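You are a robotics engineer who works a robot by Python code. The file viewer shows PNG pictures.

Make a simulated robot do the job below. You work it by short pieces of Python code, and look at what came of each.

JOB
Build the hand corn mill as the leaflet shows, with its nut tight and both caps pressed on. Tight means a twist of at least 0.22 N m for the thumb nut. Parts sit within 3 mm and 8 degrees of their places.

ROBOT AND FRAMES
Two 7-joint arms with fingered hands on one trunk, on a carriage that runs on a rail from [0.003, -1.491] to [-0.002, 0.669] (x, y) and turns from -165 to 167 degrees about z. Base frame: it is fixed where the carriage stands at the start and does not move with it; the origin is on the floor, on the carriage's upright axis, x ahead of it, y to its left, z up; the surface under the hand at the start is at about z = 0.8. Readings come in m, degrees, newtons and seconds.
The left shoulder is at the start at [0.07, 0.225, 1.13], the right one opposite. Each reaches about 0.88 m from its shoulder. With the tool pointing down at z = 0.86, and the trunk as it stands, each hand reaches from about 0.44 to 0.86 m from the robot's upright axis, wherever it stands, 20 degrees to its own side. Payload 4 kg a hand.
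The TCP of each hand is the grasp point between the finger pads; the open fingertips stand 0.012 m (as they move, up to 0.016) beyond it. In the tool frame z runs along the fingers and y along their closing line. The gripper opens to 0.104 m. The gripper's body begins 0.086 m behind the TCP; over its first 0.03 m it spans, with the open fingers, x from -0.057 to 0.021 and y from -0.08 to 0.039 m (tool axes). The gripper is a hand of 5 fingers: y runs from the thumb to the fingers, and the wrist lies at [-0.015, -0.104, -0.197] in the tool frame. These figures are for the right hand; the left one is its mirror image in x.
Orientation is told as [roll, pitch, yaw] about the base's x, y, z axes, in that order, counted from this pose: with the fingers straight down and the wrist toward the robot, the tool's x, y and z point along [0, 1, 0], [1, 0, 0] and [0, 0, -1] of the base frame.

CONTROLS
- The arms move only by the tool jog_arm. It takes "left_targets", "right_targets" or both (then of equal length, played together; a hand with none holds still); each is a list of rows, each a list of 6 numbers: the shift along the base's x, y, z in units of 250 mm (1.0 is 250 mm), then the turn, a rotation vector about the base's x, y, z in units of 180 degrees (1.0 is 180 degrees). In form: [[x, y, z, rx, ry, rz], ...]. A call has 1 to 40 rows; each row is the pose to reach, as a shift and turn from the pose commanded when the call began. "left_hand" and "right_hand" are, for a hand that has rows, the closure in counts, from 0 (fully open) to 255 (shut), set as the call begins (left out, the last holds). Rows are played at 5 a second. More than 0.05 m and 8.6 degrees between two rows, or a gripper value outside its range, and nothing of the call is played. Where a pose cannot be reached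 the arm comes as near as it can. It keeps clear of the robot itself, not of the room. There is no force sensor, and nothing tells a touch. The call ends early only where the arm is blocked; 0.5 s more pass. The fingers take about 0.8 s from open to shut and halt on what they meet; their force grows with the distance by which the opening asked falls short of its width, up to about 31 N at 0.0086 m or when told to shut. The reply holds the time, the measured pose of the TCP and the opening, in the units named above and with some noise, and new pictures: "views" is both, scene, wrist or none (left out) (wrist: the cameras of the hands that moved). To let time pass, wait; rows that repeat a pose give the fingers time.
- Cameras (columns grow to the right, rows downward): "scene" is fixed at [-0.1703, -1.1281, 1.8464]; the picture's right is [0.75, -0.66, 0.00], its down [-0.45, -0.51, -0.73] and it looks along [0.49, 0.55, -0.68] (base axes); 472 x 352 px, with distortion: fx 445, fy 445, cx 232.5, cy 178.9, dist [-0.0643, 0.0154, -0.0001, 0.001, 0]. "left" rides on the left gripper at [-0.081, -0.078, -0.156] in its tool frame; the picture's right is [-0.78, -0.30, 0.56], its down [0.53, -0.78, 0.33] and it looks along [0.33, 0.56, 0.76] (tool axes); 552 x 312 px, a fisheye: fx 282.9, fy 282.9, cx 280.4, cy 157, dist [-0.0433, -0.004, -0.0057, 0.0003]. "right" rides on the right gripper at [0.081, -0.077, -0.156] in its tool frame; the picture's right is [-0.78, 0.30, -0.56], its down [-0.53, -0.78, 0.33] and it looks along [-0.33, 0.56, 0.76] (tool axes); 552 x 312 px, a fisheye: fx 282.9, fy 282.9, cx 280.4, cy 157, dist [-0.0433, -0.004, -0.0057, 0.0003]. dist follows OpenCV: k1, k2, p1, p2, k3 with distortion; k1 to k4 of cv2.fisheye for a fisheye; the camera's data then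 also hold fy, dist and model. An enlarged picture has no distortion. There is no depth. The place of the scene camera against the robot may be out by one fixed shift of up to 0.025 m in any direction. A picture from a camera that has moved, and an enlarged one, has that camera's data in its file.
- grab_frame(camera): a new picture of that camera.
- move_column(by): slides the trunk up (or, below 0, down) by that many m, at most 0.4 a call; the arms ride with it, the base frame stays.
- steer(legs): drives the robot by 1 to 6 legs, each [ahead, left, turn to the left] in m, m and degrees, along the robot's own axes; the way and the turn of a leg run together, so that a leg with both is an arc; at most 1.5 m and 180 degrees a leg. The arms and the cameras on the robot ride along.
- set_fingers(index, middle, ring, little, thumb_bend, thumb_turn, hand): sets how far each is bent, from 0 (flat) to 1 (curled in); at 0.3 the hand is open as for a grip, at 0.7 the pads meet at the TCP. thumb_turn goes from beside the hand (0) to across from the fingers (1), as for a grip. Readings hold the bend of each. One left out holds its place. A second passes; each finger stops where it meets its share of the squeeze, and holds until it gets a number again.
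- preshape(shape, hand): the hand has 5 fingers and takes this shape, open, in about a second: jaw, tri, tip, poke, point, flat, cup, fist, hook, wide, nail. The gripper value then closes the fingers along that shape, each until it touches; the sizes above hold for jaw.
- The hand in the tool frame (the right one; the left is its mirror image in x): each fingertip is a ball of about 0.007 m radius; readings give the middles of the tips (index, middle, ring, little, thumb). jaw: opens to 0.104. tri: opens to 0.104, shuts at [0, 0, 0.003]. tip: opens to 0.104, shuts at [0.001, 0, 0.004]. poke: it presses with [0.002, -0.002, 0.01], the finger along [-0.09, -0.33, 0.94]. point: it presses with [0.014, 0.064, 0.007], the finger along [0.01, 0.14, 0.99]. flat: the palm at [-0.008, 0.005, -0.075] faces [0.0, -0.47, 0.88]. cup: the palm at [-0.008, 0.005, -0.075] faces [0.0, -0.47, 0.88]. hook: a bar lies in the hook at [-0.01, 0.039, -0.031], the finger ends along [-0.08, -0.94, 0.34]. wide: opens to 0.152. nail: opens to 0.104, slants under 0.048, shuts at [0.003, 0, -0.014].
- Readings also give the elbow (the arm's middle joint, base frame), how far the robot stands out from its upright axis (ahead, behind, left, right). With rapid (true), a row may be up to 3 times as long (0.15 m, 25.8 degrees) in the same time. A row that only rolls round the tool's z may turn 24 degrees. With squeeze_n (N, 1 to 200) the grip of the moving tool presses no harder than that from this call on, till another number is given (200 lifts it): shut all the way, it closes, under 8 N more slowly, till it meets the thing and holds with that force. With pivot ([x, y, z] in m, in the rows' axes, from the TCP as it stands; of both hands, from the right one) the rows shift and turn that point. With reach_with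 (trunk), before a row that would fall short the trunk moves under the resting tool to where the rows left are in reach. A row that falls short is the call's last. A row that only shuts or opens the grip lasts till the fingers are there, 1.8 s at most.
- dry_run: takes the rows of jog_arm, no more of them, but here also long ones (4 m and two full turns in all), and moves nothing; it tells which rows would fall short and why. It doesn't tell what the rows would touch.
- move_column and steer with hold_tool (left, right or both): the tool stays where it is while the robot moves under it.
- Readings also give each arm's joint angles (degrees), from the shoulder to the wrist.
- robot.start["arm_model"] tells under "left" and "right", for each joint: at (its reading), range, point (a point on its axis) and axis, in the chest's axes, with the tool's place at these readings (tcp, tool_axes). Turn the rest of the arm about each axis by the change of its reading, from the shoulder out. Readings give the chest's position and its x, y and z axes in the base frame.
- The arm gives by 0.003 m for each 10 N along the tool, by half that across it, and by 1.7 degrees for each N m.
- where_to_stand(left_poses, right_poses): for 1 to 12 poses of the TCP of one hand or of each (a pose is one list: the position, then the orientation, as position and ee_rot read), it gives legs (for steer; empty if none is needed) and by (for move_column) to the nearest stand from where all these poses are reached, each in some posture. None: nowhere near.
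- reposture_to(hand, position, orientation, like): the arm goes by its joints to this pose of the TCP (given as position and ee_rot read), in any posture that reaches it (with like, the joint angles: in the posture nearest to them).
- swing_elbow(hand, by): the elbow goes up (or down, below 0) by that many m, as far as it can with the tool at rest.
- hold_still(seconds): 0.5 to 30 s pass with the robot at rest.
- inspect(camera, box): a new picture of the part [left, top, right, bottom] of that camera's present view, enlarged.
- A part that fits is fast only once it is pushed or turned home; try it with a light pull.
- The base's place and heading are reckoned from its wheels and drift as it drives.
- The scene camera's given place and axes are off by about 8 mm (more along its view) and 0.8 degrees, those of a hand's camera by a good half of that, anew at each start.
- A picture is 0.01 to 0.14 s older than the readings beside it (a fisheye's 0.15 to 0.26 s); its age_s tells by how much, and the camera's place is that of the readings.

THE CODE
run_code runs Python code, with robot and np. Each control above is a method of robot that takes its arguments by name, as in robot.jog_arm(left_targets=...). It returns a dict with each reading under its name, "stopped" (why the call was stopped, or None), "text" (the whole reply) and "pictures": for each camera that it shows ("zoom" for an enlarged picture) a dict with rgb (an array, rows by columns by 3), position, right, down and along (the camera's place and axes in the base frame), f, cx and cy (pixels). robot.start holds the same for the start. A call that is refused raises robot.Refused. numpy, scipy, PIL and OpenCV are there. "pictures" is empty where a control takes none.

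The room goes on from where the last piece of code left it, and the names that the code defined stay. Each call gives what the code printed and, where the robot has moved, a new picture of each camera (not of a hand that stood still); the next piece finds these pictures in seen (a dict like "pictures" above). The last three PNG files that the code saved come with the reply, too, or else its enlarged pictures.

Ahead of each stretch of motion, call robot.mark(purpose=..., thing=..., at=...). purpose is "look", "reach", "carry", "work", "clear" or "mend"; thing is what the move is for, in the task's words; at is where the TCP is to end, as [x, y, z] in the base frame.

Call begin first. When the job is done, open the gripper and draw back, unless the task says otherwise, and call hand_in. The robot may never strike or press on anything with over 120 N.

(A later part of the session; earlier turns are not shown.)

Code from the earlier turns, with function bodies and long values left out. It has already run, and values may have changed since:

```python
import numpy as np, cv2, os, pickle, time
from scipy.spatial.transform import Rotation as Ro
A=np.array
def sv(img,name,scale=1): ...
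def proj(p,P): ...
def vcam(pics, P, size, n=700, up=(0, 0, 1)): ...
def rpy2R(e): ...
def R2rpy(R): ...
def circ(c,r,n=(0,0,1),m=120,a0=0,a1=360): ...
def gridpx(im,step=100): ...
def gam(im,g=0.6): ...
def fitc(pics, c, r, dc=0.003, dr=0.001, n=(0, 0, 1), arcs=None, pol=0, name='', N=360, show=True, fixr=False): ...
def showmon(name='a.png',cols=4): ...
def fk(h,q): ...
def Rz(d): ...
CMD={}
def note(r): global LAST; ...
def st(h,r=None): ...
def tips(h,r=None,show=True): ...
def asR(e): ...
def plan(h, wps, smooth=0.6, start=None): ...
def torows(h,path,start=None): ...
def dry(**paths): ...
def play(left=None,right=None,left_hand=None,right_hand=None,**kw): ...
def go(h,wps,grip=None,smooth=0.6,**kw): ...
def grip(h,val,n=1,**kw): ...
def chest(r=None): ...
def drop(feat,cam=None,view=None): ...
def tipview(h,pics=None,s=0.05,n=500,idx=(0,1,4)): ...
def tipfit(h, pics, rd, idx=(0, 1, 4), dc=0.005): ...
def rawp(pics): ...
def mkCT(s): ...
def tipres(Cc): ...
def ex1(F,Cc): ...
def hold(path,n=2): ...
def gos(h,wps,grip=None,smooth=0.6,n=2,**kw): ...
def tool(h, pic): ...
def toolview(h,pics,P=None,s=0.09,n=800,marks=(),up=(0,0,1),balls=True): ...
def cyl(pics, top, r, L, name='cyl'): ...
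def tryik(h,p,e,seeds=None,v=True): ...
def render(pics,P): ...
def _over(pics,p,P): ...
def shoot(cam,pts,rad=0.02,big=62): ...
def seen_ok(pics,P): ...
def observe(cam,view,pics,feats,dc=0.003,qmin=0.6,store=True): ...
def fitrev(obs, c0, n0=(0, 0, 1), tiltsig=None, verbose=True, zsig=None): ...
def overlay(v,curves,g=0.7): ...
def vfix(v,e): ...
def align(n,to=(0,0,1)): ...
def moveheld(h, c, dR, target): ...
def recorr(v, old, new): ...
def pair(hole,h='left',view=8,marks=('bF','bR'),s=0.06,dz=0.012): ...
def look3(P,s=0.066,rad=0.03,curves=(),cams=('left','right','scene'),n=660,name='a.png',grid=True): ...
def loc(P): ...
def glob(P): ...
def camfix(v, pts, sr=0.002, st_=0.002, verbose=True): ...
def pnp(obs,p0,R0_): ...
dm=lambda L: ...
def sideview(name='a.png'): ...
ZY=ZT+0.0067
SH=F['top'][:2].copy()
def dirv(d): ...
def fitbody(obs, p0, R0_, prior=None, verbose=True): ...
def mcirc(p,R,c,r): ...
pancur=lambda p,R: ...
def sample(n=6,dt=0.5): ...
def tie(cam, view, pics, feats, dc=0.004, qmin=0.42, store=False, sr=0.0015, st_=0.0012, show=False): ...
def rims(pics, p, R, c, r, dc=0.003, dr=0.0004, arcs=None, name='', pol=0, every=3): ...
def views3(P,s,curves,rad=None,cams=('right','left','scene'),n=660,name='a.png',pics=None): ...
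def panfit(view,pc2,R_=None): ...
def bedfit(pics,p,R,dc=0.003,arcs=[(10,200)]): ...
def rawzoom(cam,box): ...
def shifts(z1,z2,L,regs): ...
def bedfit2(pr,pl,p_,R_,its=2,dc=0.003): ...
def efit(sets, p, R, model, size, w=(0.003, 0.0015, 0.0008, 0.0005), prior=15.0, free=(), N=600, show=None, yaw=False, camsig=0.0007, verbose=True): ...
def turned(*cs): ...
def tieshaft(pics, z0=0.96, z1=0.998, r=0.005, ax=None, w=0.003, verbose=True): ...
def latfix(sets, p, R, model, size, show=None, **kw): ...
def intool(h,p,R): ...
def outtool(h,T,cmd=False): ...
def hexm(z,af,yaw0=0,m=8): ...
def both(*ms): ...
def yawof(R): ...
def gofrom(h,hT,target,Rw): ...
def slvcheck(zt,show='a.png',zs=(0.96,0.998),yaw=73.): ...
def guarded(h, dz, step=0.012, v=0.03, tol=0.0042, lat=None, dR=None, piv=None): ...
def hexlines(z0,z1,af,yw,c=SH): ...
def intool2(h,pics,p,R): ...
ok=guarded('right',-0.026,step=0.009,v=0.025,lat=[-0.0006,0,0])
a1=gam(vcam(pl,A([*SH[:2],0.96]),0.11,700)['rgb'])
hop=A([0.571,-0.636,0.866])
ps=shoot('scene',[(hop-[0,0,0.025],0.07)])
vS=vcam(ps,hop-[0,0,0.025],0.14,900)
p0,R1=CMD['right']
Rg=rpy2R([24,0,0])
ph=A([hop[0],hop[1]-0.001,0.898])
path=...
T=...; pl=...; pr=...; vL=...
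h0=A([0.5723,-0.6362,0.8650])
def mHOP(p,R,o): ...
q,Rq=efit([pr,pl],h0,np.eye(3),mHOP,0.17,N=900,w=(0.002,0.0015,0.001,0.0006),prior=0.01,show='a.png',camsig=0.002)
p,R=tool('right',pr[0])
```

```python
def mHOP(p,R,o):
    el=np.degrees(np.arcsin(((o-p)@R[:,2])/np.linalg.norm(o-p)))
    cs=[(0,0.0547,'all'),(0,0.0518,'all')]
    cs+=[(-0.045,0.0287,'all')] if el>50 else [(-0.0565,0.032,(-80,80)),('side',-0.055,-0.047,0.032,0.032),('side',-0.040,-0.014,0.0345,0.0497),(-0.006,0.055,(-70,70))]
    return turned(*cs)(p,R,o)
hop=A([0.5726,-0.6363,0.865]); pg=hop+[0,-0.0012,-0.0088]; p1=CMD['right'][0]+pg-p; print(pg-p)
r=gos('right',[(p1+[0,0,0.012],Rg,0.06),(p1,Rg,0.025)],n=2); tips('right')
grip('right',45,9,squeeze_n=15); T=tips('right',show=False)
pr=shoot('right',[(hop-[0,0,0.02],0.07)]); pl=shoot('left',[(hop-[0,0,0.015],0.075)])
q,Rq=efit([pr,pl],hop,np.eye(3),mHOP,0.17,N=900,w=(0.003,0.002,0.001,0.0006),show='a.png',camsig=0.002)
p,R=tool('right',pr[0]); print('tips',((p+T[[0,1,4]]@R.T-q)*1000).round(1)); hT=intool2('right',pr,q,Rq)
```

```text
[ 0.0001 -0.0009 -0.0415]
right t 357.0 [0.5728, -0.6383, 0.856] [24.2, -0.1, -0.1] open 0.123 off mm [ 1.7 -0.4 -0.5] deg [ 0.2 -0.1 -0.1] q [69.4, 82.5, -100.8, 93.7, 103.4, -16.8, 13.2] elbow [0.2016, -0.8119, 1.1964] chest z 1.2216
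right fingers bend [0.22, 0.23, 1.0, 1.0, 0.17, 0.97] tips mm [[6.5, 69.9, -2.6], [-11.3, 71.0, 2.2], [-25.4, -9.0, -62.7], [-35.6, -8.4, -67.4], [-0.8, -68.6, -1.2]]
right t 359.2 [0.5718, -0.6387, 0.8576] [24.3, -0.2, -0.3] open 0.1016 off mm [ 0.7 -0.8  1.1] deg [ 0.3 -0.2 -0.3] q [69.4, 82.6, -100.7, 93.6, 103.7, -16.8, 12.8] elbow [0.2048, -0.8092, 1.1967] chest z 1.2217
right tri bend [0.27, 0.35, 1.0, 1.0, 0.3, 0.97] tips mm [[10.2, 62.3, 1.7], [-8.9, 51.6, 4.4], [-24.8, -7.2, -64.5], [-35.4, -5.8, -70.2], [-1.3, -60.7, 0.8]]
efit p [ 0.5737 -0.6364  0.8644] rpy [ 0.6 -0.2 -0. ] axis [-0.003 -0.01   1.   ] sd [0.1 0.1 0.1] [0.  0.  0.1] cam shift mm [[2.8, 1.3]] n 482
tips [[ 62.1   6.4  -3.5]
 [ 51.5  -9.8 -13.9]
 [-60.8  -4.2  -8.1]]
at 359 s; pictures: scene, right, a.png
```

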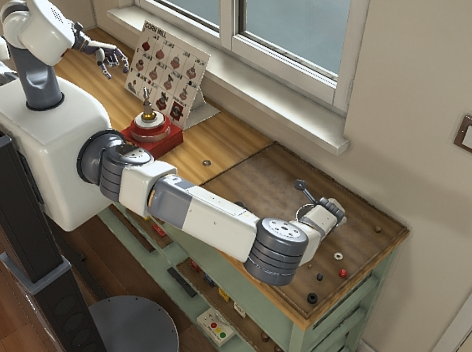

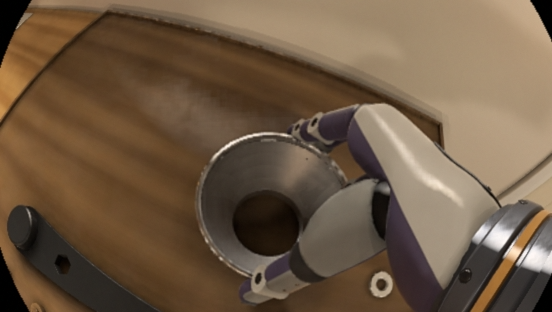

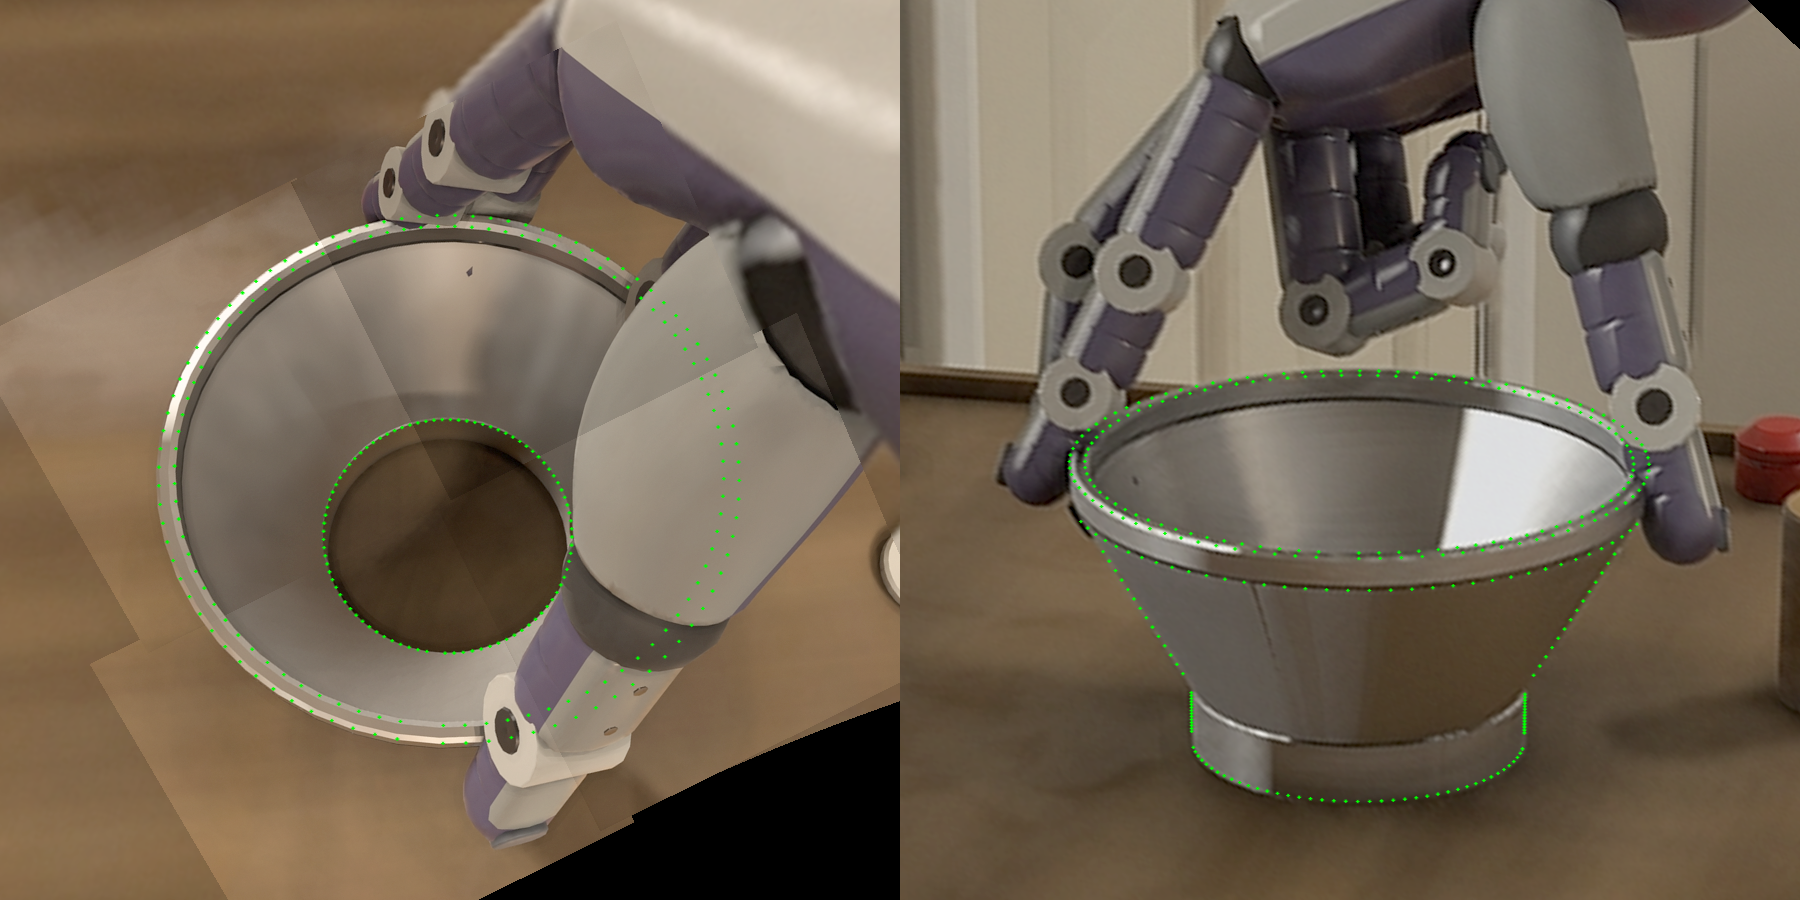

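```python
robot.mark(purpose='carry',thing='hopper',at=[SH[0],SH[1],0.963])
p1,Rg=CMD['right']
r=gos('right',[(p1+[0,0,0.01],Rg,0.03),(p1+[0,0.005,0.03],Rg,0.06)],n=5); T=tips('right')
q,Rq=outtool('right',hT)
pr=shoot('right',[(q-[0,0,0.02],0.07)]); pl=shoot('left',[(q-[0,0,0.015],0.075)])
q,Rq=efit([pr,pl],q,Rq,mHOP,0.17,N=900,w=(0.005,0.003,0.002,0.001,0.0006),show='a.png',camsig=0.002)
p,R=tool('right',pr[0]); print('tips',((p+T[[0,1,4]]@R.T-q)@Rq*1000).round(1)); print(hT[0]); hT=intool2('right',pr,q,Rq); print(hT[0])
```

```text
right t 361.7 [0.5716, -0.6336, 0.8869] [24.2, 0.0, -0.1] open 0.1016 off mm [ 0.5 -0.7  0.4] deg [ 0.2 -0.  -0.1] q [72.1, 84.8, -98.9, 97.3, 97.5, -21.1, 19.7] elbow [0.194, -0.8174, 1.2044] chest z 1.2216
right tri bend [0.29, 0.35, 1.0, 1.0, 0.3, 0.97] tips mm [[8.6, 60.2, 2.3], [-10.4, 52.5, 4.5], [-25.1, -3.9, -66.6], [-37.4, -6.3, -71.5], [-0.2, -61.1, 1.1]]
efit p [ 0.5708 -0.6334  0.8914] rpy [-0.7 -0.1 -0. ] axis [-0.002  0.012  1.   ] sd [0.1 0.1 0.2] [0.1 0.1 0.1] cam shift mm [[0.5, 2.1]] n 326
tips [[ 60.4   8.2  -3.3]
 [ 52.7  -8.1 -13.3]
 [-60.9  -0.1  -5.8]]
[ 0.0058  0.0002 -0.0045]
[ 0.0024 -0.0002 -0.0042]
at 362 s; pictures: scene, right, a.png
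```

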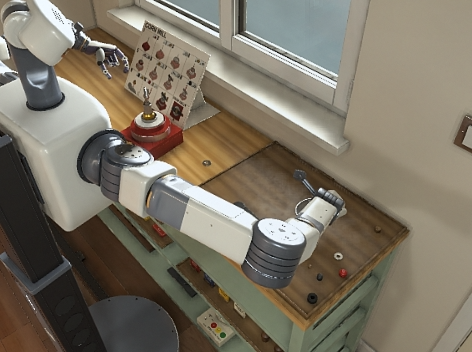

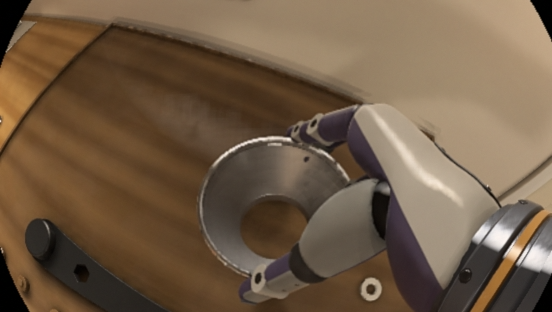

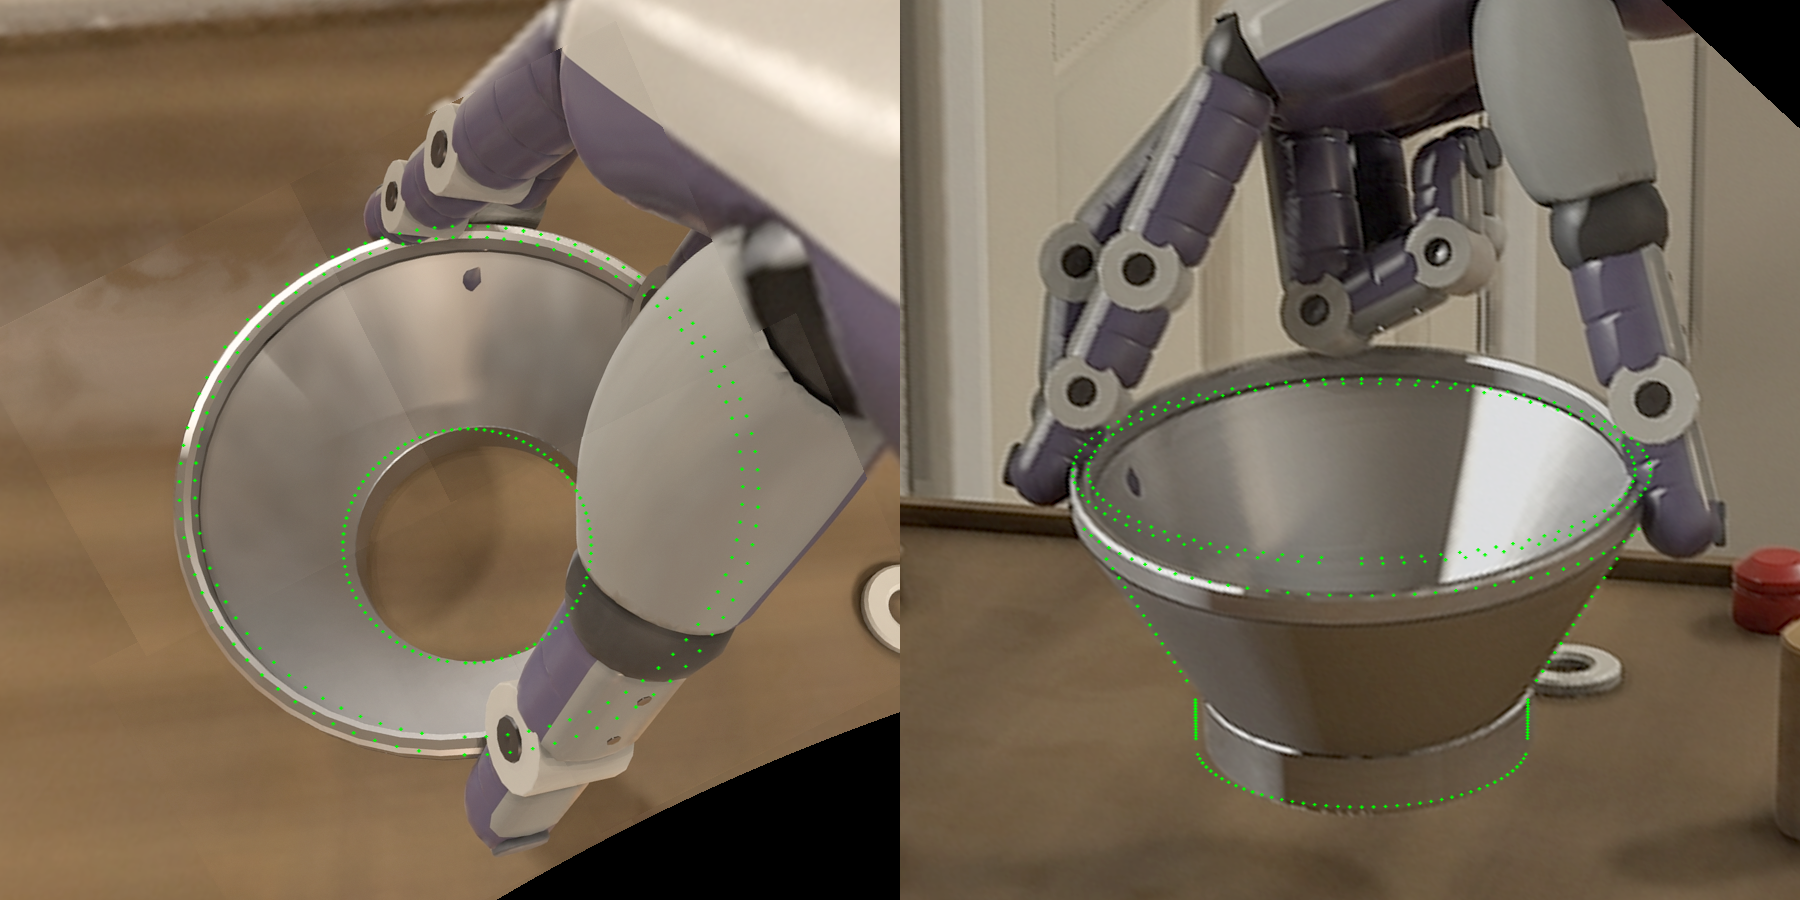

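```python
src='''
def coarse(sets,p,R,model,size,dp=0.005,da=10.,N=500,n=1500,piv=None,seed=0,dyaw=0.):
    # random search on a blurred edge score, narrowing down
    p=A(p,float); vs=[vcam(s,p,size,N) for s in sets]; rng=np.random.default_rng(seed); px=size/N
    Ms=[]
    for v in vs:
        Cs=model(p,R,v['position']); M=np.vstack([(C-p)@R for C in Cs]); Tn=np.vstack([np.gradient((C-p)@R,axis=0) for C in Cs]); Ms.append((M,M+Tn*0.1))
    def grads(sig):
        out=[]
        for v in vs:
            g=cv2.GaussianBlur(np.sqrt(v['rgb'].astype(np.float32)+6),(0,0),1.0); gx=cv2.Sobel(g,cv2.CV_32F,1,0,ksize=3)/8; gy=cv2.Sobel(g,cv2.CV_32F,0,1,ksize=3)/8
            xx=(gx*gx).sum(-1); yy=(gy*gy).sum(-1); xy=(gx*gy).sum(-1); m=(xx+yy+1e-9)**0.75+0.02
            out.append(np.dstack([cv2.GaussianBlur(a/m,(0,0),sig) for a in (xx-yy,2*xy)]))
        return out
    def score(G,q,Q):
        s=0
        for v,g,(M,M2) in zip(vs,G,Ms):
            a=proj(v,q+M@Q.T); t=proj(v,q+M2@Q.T)-a; th=2*np.arctan2(t[:,0],-t[:,1]); a=a.astype(np.float32)
            e=cv2.remap(g,a[None,:,0].copy(),a[None,:,1].copy(),cv2.INTER_LINEAR)[0]; s+=(e[:,0]*np.cos(th)+e[:,1]*np.sin(th)).mean()
        return s
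    pop=[(p,R)]
    for k,(f,sig) in enumerate(((1,5),(0.4,3),(0.15,1.5),(0.06,1.0))):
        G=grads(sig); c=list(pop)
        for i in range(n if k==0 else n//2):
            q,Q=pop[i%len(pop)]; D=Ro.from_rotvec(np.radians(rng.uniform(-1,1,3)*A([da,da,0]))*f).as_matrix()@Q@Rz(rng.uniform(-1,1)*dyaw*f)
            pv=np.zeros(3) if piv is None else A(piv,float)
            c.append((q+Q@pv-D@pv+rng.uniform(-1,1,3)*dp*f,D))
        sc=A([score(G,*x) for x in c]); o=np.argsort(-sc); pop=[c[i] for i in o[:(30,12,4,1)[k]]]
    print('coarse',pop[0][0].round(4),pop[0][1][:,2].round(3),'score',round(float(sc[o[0]]),3))
    return pop[0]
def fit2(sets,p,R,model,size,dp=0.004,da=8.,piv=None,dyaw=0.,w=(0.0012,0.0008,0.0005),**kw):
    q,Q=coarse(sets,p,R,model,size,dp,da,piv=piv,dyaw=dyaw); kw.setdefault('N',900)
    return efit(sets,q,Q,model,size,w=w,**kw)
'''
open('/workdir/lib17.py','w').write(src); exec(src)
t0=time.time(); q1,R1_=fit2([pr],q,Rq,mHOP,0.17,piv=(0,0,-0.01)); q2,R2_=fit2([pl],q,Rq,mHOP,0.17,piv=(0,0,-0.01)); print(time.time()-t0)
q,Rq=efit([pr,pl],q1,R1_,mHOP,0.17,N=900,w=(0.003,0.002,0.001,0.0006),show='a.png',camsig=0.003)
print('tips',((p+T[[0,1,4]]@R.T-q)@Rq*1000).round(1)); hT=intool2('right',pr,q,Rq); print(hT[0])
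```

```text
coarse [ 0.5714 -0.6296  0.8897] [-0.001  0.145  0.989] score 0.625
efit p [ 0.5712 -0.6296  0.8905] rpy [-8.6  0.3  0. ] axis [0.004 0.15  0.989] sd [0.1 0.1 0.2] [0.2 0.1 0.1] cam shift mm [] n 179
coarse [ 0.5705 -0.6314  0.8893] [0.006 0.14  0.99 ] score 0.589
efit p [ 0.5703 -0.631   0.8896] rpy [-7.8  0.3 -0.1] axis [0.006 0.135 0.991] sd [0.1 0.6 0.2] [0.1 0.  0.1] cam shift mm [] n 270
4.9617321491241455
efit p [ 0.5709 -0.6304  0.8913] rpy [-7.6  0.2  0. ] axis [0.004 0.133 0.991] sd [0.1 0.1 0.2] [0.  0.  0.1] cam shift mm [[0.8, 1.2]] n 447
tips [[ 60.3   5.4  -2.2]
 [ 52.6  -9.5 -14.2]
 [-61.   -2.4  -6.4]]
[ 0.0052 -0.0001 -0.0028]
at 362 s; pictures: a.png
```

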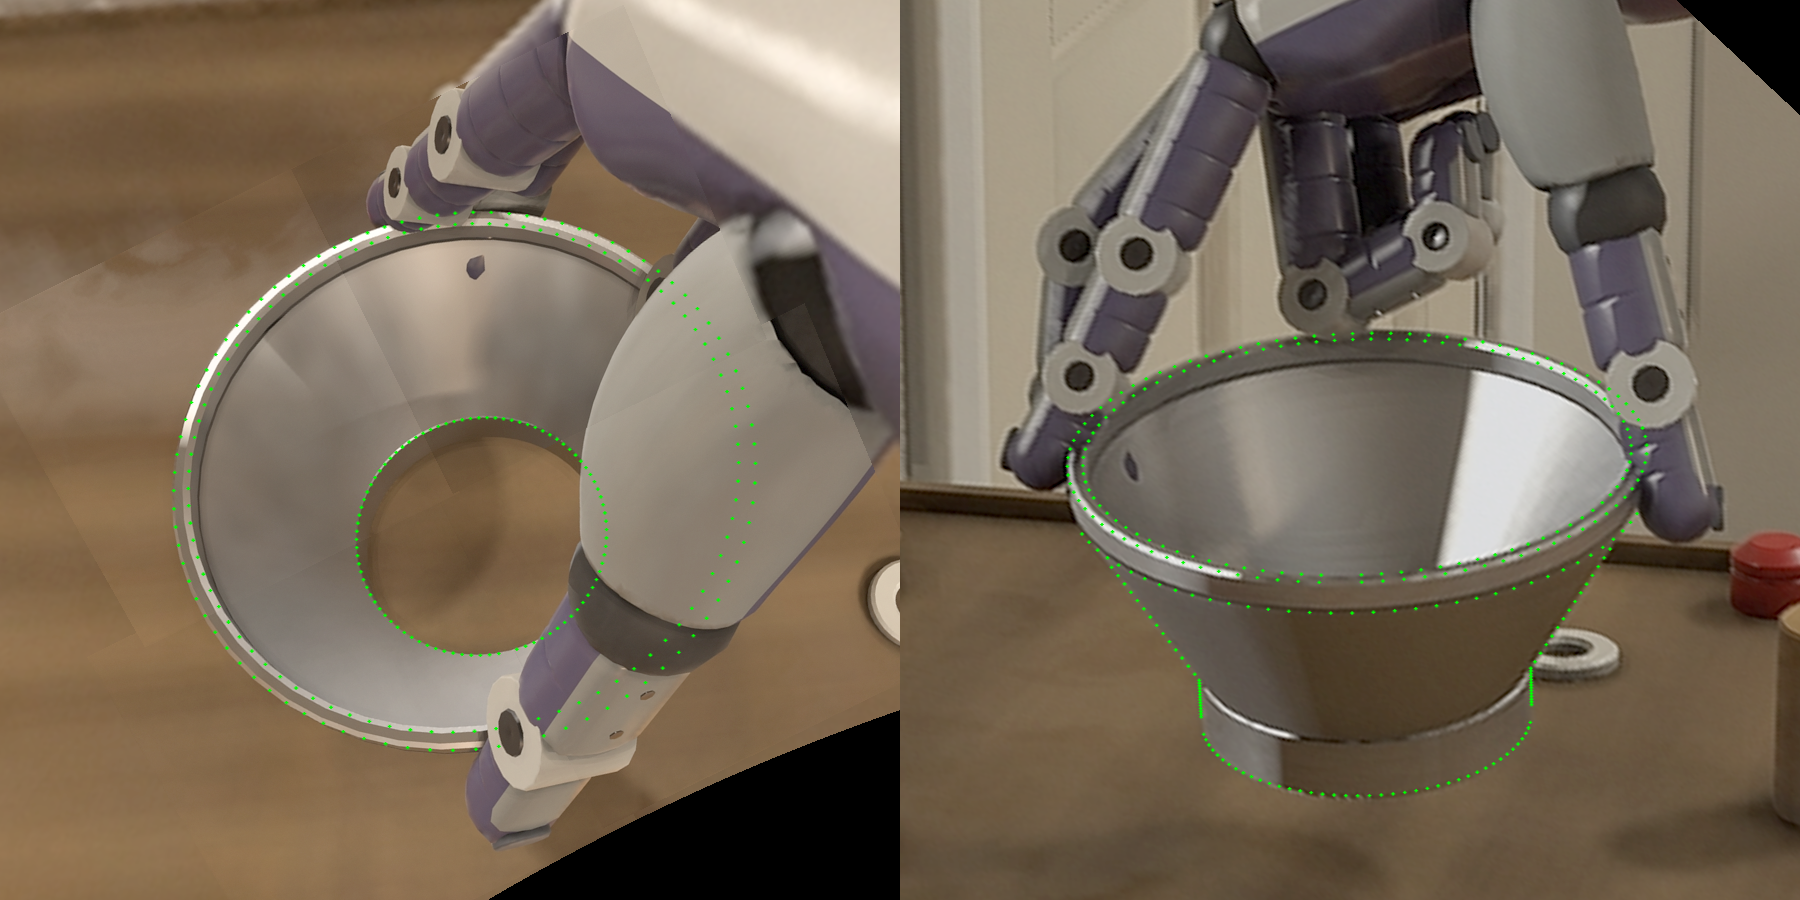

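```python
g=pr[0]; uv=proj(g,q); box=[int(uv[0]-85),int(uv[1]-80),int(uv[0]+55),min(311,int(uv[1]+90))]
z1=rawzoom('right',box); note(robot.hold_still(seconds=1.2)); tips('right'); z2=rawzoom('right',box)
shifts(z1,z2,0.18,dict(left=(0.02,0.35,0.25,0.65),top=(0.3,0.03,0.6,0.2),throat=(0.3,0.45,0.6,0.8)))
Rw=Rz(15); pt,Rt=gofrom('right',hT,[SH[0],SH[1],1.041+0.057+0.012],Rw); print(pt,R2rpy(Rt))
path=hold(plan('right',[((0.565,-0.58,0.96),None,0.13),((0.51,-0.28,1.09),Rt,0.2),(pt+[0.005,-0.06,0.008],Rt,0.2),(pt+[0,0,0.004],Rt,0.12),(pt-[0,0,0.03],Rt,0.07),(pt-[0,0,0.112],Rt,0.08)],smooth=0.8),3)
for p_,R_ in path:
    c_=p_+R_@hT[0]; d_=np.linalg.norm(c_[:2]-A(SH[:2]))
    if d_<0.08: print(round(d_,3),round(c_[2]-0.057,3),end=' | ')
dry(right=path+plan('right',[(pt-[0,0,0.145],Rt,0.2)],start=path[-1]))
```

```text
right tri bend [0.28, 0.35, 1.0, 1.0, 0.3, 0.97] tips mm [[8.6, 60.2, 2.3], [-9.0, 53.0, 5.0], [-25.1, -3.9, -66.6], [-37.4, -6.3, -71.5], [-0.2, -61.1, 1.1]]
{'left': [-0.20000000298023224, -0.3400000035762787], 'top': [-0.38999998569488525, -0.23999999463558197], 'throat': [-0.11999999731779099, -0.10000000149011612]}
[0.4507 0.0319 1.1049] [31.801  -0.2759 14.8434]
0.059 1.058 | 0.034 1.057 | 0.016 1.052 | 0.006 1.044 | 0.001 1.032 | 0.0 1.018 | 0.0 1.003 | 0.0 0.988 | 0.0 0.972 | 0.0 0.959 | 0.0 0.95 | 0.0 0.944 | 0.0 0.941 | 0.0 0.941 | 0.0 0.941 | 0.0 0.941 | dry right 40 every row is in reach
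at 363 s; pictures: scene, 1484_zoom.png, 1486_zoom.png
```

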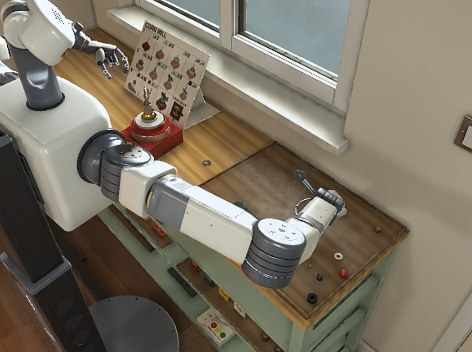

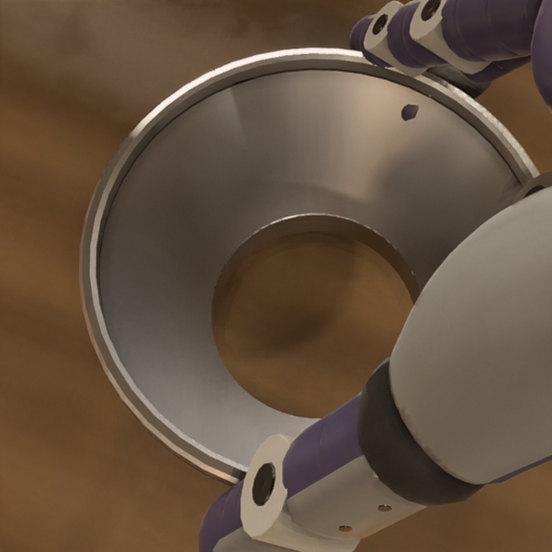

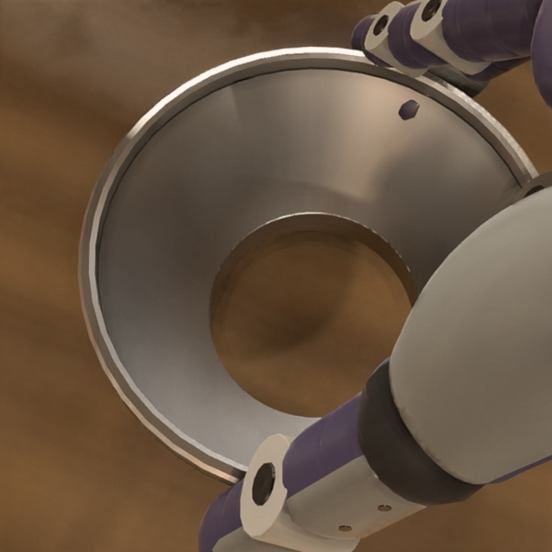

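```python
s=''
for k in range(0,7):
    f=f'/workdir/lib{k}.py'
    try: s+='#####'+f+'\n'+open(f).read()
    except Exception as e: s+=str(e)
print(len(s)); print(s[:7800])
```

```text
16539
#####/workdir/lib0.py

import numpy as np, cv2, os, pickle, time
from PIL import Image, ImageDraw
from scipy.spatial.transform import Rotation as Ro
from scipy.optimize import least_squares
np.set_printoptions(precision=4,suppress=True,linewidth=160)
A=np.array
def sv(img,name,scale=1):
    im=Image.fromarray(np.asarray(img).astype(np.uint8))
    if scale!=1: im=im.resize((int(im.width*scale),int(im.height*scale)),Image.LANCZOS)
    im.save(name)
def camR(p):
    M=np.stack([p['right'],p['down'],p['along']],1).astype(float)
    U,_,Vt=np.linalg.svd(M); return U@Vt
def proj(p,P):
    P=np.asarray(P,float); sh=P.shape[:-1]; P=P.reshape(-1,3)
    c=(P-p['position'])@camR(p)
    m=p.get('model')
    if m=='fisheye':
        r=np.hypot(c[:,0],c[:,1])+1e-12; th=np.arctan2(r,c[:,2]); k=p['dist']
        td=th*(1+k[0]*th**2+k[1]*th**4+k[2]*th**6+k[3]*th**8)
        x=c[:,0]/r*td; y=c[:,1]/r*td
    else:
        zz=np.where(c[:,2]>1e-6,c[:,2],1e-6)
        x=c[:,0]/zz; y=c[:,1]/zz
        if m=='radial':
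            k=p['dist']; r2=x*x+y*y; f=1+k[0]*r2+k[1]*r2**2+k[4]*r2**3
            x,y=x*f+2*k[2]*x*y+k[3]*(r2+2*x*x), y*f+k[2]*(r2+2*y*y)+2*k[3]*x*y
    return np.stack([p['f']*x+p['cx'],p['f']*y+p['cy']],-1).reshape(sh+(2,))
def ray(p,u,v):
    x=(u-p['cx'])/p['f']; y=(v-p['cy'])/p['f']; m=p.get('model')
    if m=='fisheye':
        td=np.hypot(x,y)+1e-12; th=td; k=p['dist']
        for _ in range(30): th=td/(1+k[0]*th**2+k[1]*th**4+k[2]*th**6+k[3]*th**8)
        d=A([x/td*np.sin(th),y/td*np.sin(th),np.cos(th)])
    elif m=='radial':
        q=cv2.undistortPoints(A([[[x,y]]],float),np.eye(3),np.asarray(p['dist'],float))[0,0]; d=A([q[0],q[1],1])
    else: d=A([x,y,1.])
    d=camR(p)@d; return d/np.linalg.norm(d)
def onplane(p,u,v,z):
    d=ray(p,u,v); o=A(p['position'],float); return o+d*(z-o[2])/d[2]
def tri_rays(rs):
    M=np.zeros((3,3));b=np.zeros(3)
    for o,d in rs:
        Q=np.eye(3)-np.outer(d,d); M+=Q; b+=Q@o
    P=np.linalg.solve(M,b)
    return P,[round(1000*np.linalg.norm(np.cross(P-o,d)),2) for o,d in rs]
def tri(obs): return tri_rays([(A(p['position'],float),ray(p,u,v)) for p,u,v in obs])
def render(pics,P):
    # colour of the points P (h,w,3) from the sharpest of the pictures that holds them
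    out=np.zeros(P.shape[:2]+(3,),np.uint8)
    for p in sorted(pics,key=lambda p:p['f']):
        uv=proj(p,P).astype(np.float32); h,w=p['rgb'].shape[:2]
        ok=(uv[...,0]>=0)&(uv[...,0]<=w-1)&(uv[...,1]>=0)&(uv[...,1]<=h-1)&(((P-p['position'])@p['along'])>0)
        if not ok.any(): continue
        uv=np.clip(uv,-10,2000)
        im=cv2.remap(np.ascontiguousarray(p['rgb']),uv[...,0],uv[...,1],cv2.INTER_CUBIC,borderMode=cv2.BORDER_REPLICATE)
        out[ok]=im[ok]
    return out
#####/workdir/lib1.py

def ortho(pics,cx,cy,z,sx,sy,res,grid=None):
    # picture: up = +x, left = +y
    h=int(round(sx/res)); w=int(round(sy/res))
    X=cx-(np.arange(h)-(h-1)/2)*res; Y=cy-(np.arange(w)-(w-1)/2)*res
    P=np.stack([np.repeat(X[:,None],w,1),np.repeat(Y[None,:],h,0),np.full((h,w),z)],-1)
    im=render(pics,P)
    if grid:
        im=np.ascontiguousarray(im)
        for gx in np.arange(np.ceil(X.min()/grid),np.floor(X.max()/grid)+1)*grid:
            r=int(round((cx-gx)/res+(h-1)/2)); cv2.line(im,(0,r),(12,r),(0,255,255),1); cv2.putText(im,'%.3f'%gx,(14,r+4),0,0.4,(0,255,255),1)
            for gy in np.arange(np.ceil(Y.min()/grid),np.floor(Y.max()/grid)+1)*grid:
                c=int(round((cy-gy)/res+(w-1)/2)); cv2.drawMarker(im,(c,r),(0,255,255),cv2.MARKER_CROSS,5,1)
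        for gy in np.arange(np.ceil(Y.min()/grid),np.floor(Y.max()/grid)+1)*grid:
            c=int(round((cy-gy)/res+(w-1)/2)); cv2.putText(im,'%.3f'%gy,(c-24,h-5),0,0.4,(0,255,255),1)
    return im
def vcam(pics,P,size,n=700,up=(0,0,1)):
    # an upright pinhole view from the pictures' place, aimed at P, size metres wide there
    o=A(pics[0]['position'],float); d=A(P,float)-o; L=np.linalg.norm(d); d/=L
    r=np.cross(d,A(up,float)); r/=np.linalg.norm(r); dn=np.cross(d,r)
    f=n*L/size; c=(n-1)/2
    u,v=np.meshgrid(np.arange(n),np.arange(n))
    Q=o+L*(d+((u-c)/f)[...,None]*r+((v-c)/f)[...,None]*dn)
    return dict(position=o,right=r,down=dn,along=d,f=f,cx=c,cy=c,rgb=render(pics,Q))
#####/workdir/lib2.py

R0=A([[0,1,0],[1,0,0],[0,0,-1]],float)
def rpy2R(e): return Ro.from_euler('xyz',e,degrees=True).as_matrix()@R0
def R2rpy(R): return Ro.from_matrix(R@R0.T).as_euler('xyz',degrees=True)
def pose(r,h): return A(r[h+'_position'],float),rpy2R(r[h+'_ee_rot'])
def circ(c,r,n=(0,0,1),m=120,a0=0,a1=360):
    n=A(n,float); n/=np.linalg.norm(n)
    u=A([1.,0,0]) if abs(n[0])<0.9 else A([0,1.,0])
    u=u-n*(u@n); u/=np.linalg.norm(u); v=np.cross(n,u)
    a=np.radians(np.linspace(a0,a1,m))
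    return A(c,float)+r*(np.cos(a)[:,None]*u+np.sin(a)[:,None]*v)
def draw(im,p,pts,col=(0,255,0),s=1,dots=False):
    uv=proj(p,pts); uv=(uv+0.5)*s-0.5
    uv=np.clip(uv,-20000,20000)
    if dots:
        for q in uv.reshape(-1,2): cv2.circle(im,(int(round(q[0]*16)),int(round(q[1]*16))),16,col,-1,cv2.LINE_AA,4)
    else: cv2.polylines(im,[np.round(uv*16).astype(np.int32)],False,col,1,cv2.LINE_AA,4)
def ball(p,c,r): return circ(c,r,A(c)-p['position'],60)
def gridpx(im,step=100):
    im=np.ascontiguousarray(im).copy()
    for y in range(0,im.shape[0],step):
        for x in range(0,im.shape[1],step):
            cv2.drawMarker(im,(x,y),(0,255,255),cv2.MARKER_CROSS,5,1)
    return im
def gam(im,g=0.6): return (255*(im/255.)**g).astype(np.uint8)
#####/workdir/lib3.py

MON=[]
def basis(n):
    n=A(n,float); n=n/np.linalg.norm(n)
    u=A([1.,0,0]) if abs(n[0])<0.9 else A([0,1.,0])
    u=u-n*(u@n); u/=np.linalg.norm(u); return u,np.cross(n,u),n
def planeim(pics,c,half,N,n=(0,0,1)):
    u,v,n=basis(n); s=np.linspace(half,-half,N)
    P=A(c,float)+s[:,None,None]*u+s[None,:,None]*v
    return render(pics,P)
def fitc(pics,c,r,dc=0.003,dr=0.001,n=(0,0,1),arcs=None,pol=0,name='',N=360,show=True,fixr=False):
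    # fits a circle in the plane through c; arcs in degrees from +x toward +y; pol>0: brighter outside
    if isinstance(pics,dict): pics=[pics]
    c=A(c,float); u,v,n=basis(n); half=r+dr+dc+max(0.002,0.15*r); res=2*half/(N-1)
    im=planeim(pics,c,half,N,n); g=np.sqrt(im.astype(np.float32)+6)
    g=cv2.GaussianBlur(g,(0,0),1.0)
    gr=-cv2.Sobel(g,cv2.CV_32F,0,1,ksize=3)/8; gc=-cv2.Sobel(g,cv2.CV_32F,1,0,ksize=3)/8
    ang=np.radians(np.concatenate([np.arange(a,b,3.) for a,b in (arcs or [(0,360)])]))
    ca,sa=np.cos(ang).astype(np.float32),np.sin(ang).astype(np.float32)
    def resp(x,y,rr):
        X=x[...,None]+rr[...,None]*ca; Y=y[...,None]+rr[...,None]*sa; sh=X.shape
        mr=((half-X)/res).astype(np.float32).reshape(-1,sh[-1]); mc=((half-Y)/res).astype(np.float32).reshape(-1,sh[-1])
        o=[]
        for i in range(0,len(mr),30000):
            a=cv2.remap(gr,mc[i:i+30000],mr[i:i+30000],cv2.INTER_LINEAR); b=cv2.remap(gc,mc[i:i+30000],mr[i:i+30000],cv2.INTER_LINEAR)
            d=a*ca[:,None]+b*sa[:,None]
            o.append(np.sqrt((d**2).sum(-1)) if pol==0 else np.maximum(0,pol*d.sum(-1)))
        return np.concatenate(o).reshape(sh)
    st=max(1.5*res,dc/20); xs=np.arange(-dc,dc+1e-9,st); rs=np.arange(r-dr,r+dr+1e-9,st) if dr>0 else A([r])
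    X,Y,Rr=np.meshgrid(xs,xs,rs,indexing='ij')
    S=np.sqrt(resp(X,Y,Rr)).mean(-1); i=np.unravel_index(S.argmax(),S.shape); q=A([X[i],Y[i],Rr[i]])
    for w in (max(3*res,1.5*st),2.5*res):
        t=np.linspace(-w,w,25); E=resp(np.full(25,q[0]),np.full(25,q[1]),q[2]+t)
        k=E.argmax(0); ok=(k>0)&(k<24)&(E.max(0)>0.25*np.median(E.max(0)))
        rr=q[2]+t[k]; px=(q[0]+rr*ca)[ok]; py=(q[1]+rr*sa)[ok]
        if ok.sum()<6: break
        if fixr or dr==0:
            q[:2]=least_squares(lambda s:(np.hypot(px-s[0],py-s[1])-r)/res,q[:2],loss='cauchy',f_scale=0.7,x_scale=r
at 363 s; pictures: none, as the robot has not moved
```

```python
s=''
for k in range(0,14):
    f=f'/workdir/lib{k}.py'
    try: s+='#####'+f+'\n'+open(f).read()
    except Exception as e: s+=str(e)
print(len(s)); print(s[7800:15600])
```

```text
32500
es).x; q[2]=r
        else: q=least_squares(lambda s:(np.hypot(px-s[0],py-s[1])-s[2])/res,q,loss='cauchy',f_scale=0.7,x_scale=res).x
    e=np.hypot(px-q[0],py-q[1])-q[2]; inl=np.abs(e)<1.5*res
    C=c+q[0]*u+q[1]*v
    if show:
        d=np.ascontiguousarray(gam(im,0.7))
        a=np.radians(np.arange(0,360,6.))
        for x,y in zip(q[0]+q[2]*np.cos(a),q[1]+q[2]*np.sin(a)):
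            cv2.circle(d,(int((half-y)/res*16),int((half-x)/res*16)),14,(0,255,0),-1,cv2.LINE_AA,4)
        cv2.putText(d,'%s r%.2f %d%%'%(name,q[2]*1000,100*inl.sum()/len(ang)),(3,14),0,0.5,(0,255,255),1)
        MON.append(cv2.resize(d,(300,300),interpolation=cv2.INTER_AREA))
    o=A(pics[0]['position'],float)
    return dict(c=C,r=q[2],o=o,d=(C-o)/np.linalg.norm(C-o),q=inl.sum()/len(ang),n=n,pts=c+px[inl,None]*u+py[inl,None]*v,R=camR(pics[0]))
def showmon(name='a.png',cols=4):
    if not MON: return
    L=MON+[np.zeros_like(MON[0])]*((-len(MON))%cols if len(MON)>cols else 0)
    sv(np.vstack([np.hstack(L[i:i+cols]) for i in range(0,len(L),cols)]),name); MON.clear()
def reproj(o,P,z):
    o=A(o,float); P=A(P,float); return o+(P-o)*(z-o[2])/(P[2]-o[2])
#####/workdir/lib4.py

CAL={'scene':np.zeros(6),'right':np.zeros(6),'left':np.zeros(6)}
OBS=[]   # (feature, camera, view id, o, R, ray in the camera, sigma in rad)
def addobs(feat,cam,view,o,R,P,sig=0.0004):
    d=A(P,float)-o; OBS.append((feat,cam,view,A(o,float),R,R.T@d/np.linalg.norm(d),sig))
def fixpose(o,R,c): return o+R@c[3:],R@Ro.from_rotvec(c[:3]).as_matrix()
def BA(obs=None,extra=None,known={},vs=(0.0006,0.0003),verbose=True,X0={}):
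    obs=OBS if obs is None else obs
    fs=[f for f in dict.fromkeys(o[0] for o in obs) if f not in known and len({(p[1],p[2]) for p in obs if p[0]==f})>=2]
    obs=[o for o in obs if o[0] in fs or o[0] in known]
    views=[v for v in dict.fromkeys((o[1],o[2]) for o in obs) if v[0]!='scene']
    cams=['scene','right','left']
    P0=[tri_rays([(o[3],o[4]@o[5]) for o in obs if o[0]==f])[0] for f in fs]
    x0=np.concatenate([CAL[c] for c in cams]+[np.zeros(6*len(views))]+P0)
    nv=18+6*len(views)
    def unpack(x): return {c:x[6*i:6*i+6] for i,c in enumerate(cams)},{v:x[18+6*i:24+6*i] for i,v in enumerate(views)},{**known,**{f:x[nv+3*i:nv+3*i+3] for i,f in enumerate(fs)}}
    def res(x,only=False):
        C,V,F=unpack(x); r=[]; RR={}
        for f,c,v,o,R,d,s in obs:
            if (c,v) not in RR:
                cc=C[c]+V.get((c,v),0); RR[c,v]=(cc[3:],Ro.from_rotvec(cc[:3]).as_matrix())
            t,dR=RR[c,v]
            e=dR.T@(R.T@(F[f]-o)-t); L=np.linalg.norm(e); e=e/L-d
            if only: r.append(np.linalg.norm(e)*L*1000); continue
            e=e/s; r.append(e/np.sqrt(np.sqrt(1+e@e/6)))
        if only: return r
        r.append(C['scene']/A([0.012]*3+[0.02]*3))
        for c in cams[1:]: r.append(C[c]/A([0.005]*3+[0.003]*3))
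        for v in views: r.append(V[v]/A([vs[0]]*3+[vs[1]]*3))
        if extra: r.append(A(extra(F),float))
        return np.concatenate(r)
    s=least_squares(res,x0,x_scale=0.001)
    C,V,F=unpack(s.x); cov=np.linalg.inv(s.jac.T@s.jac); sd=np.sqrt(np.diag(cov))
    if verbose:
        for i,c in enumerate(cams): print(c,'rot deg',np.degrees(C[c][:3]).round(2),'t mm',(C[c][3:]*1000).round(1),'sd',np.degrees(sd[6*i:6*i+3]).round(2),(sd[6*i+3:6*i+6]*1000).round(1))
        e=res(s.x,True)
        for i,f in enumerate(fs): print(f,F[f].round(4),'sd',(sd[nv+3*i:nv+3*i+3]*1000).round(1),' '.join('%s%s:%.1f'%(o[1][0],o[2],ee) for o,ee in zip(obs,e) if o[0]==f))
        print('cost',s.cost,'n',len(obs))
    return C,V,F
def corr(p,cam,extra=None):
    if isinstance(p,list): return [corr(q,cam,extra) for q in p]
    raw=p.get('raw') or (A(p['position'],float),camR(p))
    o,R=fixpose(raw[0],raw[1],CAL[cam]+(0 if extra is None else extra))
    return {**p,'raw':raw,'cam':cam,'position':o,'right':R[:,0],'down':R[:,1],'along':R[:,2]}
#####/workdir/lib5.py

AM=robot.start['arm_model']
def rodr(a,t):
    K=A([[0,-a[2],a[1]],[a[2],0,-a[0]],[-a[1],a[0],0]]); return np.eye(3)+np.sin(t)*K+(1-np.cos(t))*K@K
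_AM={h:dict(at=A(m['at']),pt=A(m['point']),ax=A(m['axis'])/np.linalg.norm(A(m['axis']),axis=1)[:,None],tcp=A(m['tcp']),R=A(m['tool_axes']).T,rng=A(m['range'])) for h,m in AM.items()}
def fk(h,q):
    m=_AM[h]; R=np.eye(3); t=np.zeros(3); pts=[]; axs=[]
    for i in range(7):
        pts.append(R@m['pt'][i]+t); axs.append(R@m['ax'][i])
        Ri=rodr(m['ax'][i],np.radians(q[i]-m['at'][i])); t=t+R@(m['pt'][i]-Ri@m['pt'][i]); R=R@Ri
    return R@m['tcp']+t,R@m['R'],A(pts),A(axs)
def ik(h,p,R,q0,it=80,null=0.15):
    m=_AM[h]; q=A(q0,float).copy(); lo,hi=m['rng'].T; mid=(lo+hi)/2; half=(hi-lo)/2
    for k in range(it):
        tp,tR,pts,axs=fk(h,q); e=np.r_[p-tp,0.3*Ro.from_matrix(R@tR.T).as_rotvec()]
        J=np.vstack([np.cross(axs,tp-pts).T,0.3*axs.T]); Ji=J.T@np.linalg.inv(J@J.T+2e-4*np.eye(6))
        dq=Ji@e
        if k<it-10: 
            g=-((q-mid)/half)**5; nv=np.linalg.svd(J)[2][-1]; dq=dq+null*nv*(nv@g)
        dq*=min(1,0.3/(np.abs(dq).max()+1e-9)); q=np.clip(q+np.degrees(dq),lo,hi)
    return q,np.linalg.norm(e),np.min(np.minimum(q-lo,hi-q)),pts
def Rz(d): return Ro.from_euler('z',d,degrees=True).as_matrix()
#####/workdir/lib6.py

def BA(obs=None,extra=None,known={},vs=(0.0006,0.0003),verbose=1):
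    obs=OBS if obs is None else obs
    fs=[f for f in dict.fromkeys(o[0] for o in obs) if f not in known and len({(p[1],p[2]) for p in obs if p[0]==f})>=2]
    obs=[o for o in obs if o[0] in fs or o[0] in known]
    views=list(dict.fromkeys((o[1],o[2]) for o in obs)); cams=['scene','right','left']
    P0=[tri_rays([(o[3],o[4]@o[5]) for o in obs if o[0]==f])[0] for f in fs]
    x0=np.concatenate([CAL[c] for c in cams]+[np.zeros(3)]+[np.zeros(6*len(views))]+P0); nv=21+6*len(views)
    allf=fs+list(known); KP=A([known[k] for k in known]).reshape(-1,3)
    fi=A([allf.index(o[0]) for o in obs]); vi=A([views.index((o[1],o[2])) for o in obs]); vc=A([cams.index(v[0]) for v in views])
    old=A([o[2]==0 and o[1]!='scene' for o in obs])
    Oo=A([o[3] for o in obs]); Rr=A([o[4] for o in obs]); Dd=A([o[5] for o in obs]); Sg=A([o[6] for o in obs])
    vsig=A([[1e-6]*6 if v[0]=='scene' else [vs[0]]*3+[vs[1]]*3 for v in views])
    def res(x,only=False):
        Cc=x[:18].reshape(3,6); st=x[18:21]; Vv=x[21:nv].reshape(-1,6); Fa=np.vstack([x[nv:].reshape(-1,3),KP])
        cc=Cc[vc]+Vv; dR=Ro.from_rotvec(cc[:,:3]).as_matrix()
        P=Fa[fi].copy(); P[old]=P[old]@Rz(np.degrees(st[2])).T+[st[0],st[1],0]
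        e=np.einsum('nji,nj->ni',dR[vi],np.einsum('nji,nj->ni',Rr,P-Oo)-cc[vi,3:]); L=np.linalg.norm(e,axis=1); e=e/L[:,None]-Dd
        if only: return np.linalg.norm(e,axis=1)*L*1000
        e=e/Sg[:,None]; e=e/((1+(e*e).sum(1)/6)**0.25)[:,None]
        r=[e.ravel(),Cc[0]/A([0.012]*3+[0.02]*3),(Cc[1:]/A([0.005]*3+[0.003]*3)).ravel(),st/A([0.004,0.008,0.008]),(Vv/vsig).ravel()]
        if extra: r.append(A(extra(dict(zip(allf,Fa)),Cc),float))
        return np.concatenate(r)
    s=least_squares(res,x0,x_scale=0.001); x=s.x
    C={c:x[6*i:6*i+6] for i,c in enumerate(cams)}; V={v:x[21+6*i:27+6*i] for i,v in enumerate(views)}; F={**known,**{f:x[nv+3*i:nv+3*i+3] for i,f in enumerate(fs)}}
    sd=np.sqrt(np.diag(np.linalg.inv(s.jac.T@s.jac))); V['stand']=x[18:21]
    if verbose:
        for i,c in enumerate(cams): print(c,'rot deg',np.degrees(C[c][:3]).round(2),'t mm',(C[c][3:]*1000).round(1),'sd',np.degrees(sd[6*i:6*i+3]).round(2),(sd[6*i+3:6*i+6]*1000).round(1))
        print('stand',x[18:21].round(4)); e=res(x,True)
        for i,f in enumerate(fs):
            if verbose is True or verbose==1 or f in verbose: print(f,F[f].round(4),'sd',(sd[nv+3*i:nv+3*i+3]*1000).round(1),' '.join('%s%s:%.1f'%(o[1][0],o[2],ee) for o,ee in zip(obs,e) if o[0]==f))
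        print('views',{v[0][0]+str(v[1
at 363 s; pictures: none, as the robot has not moved
```

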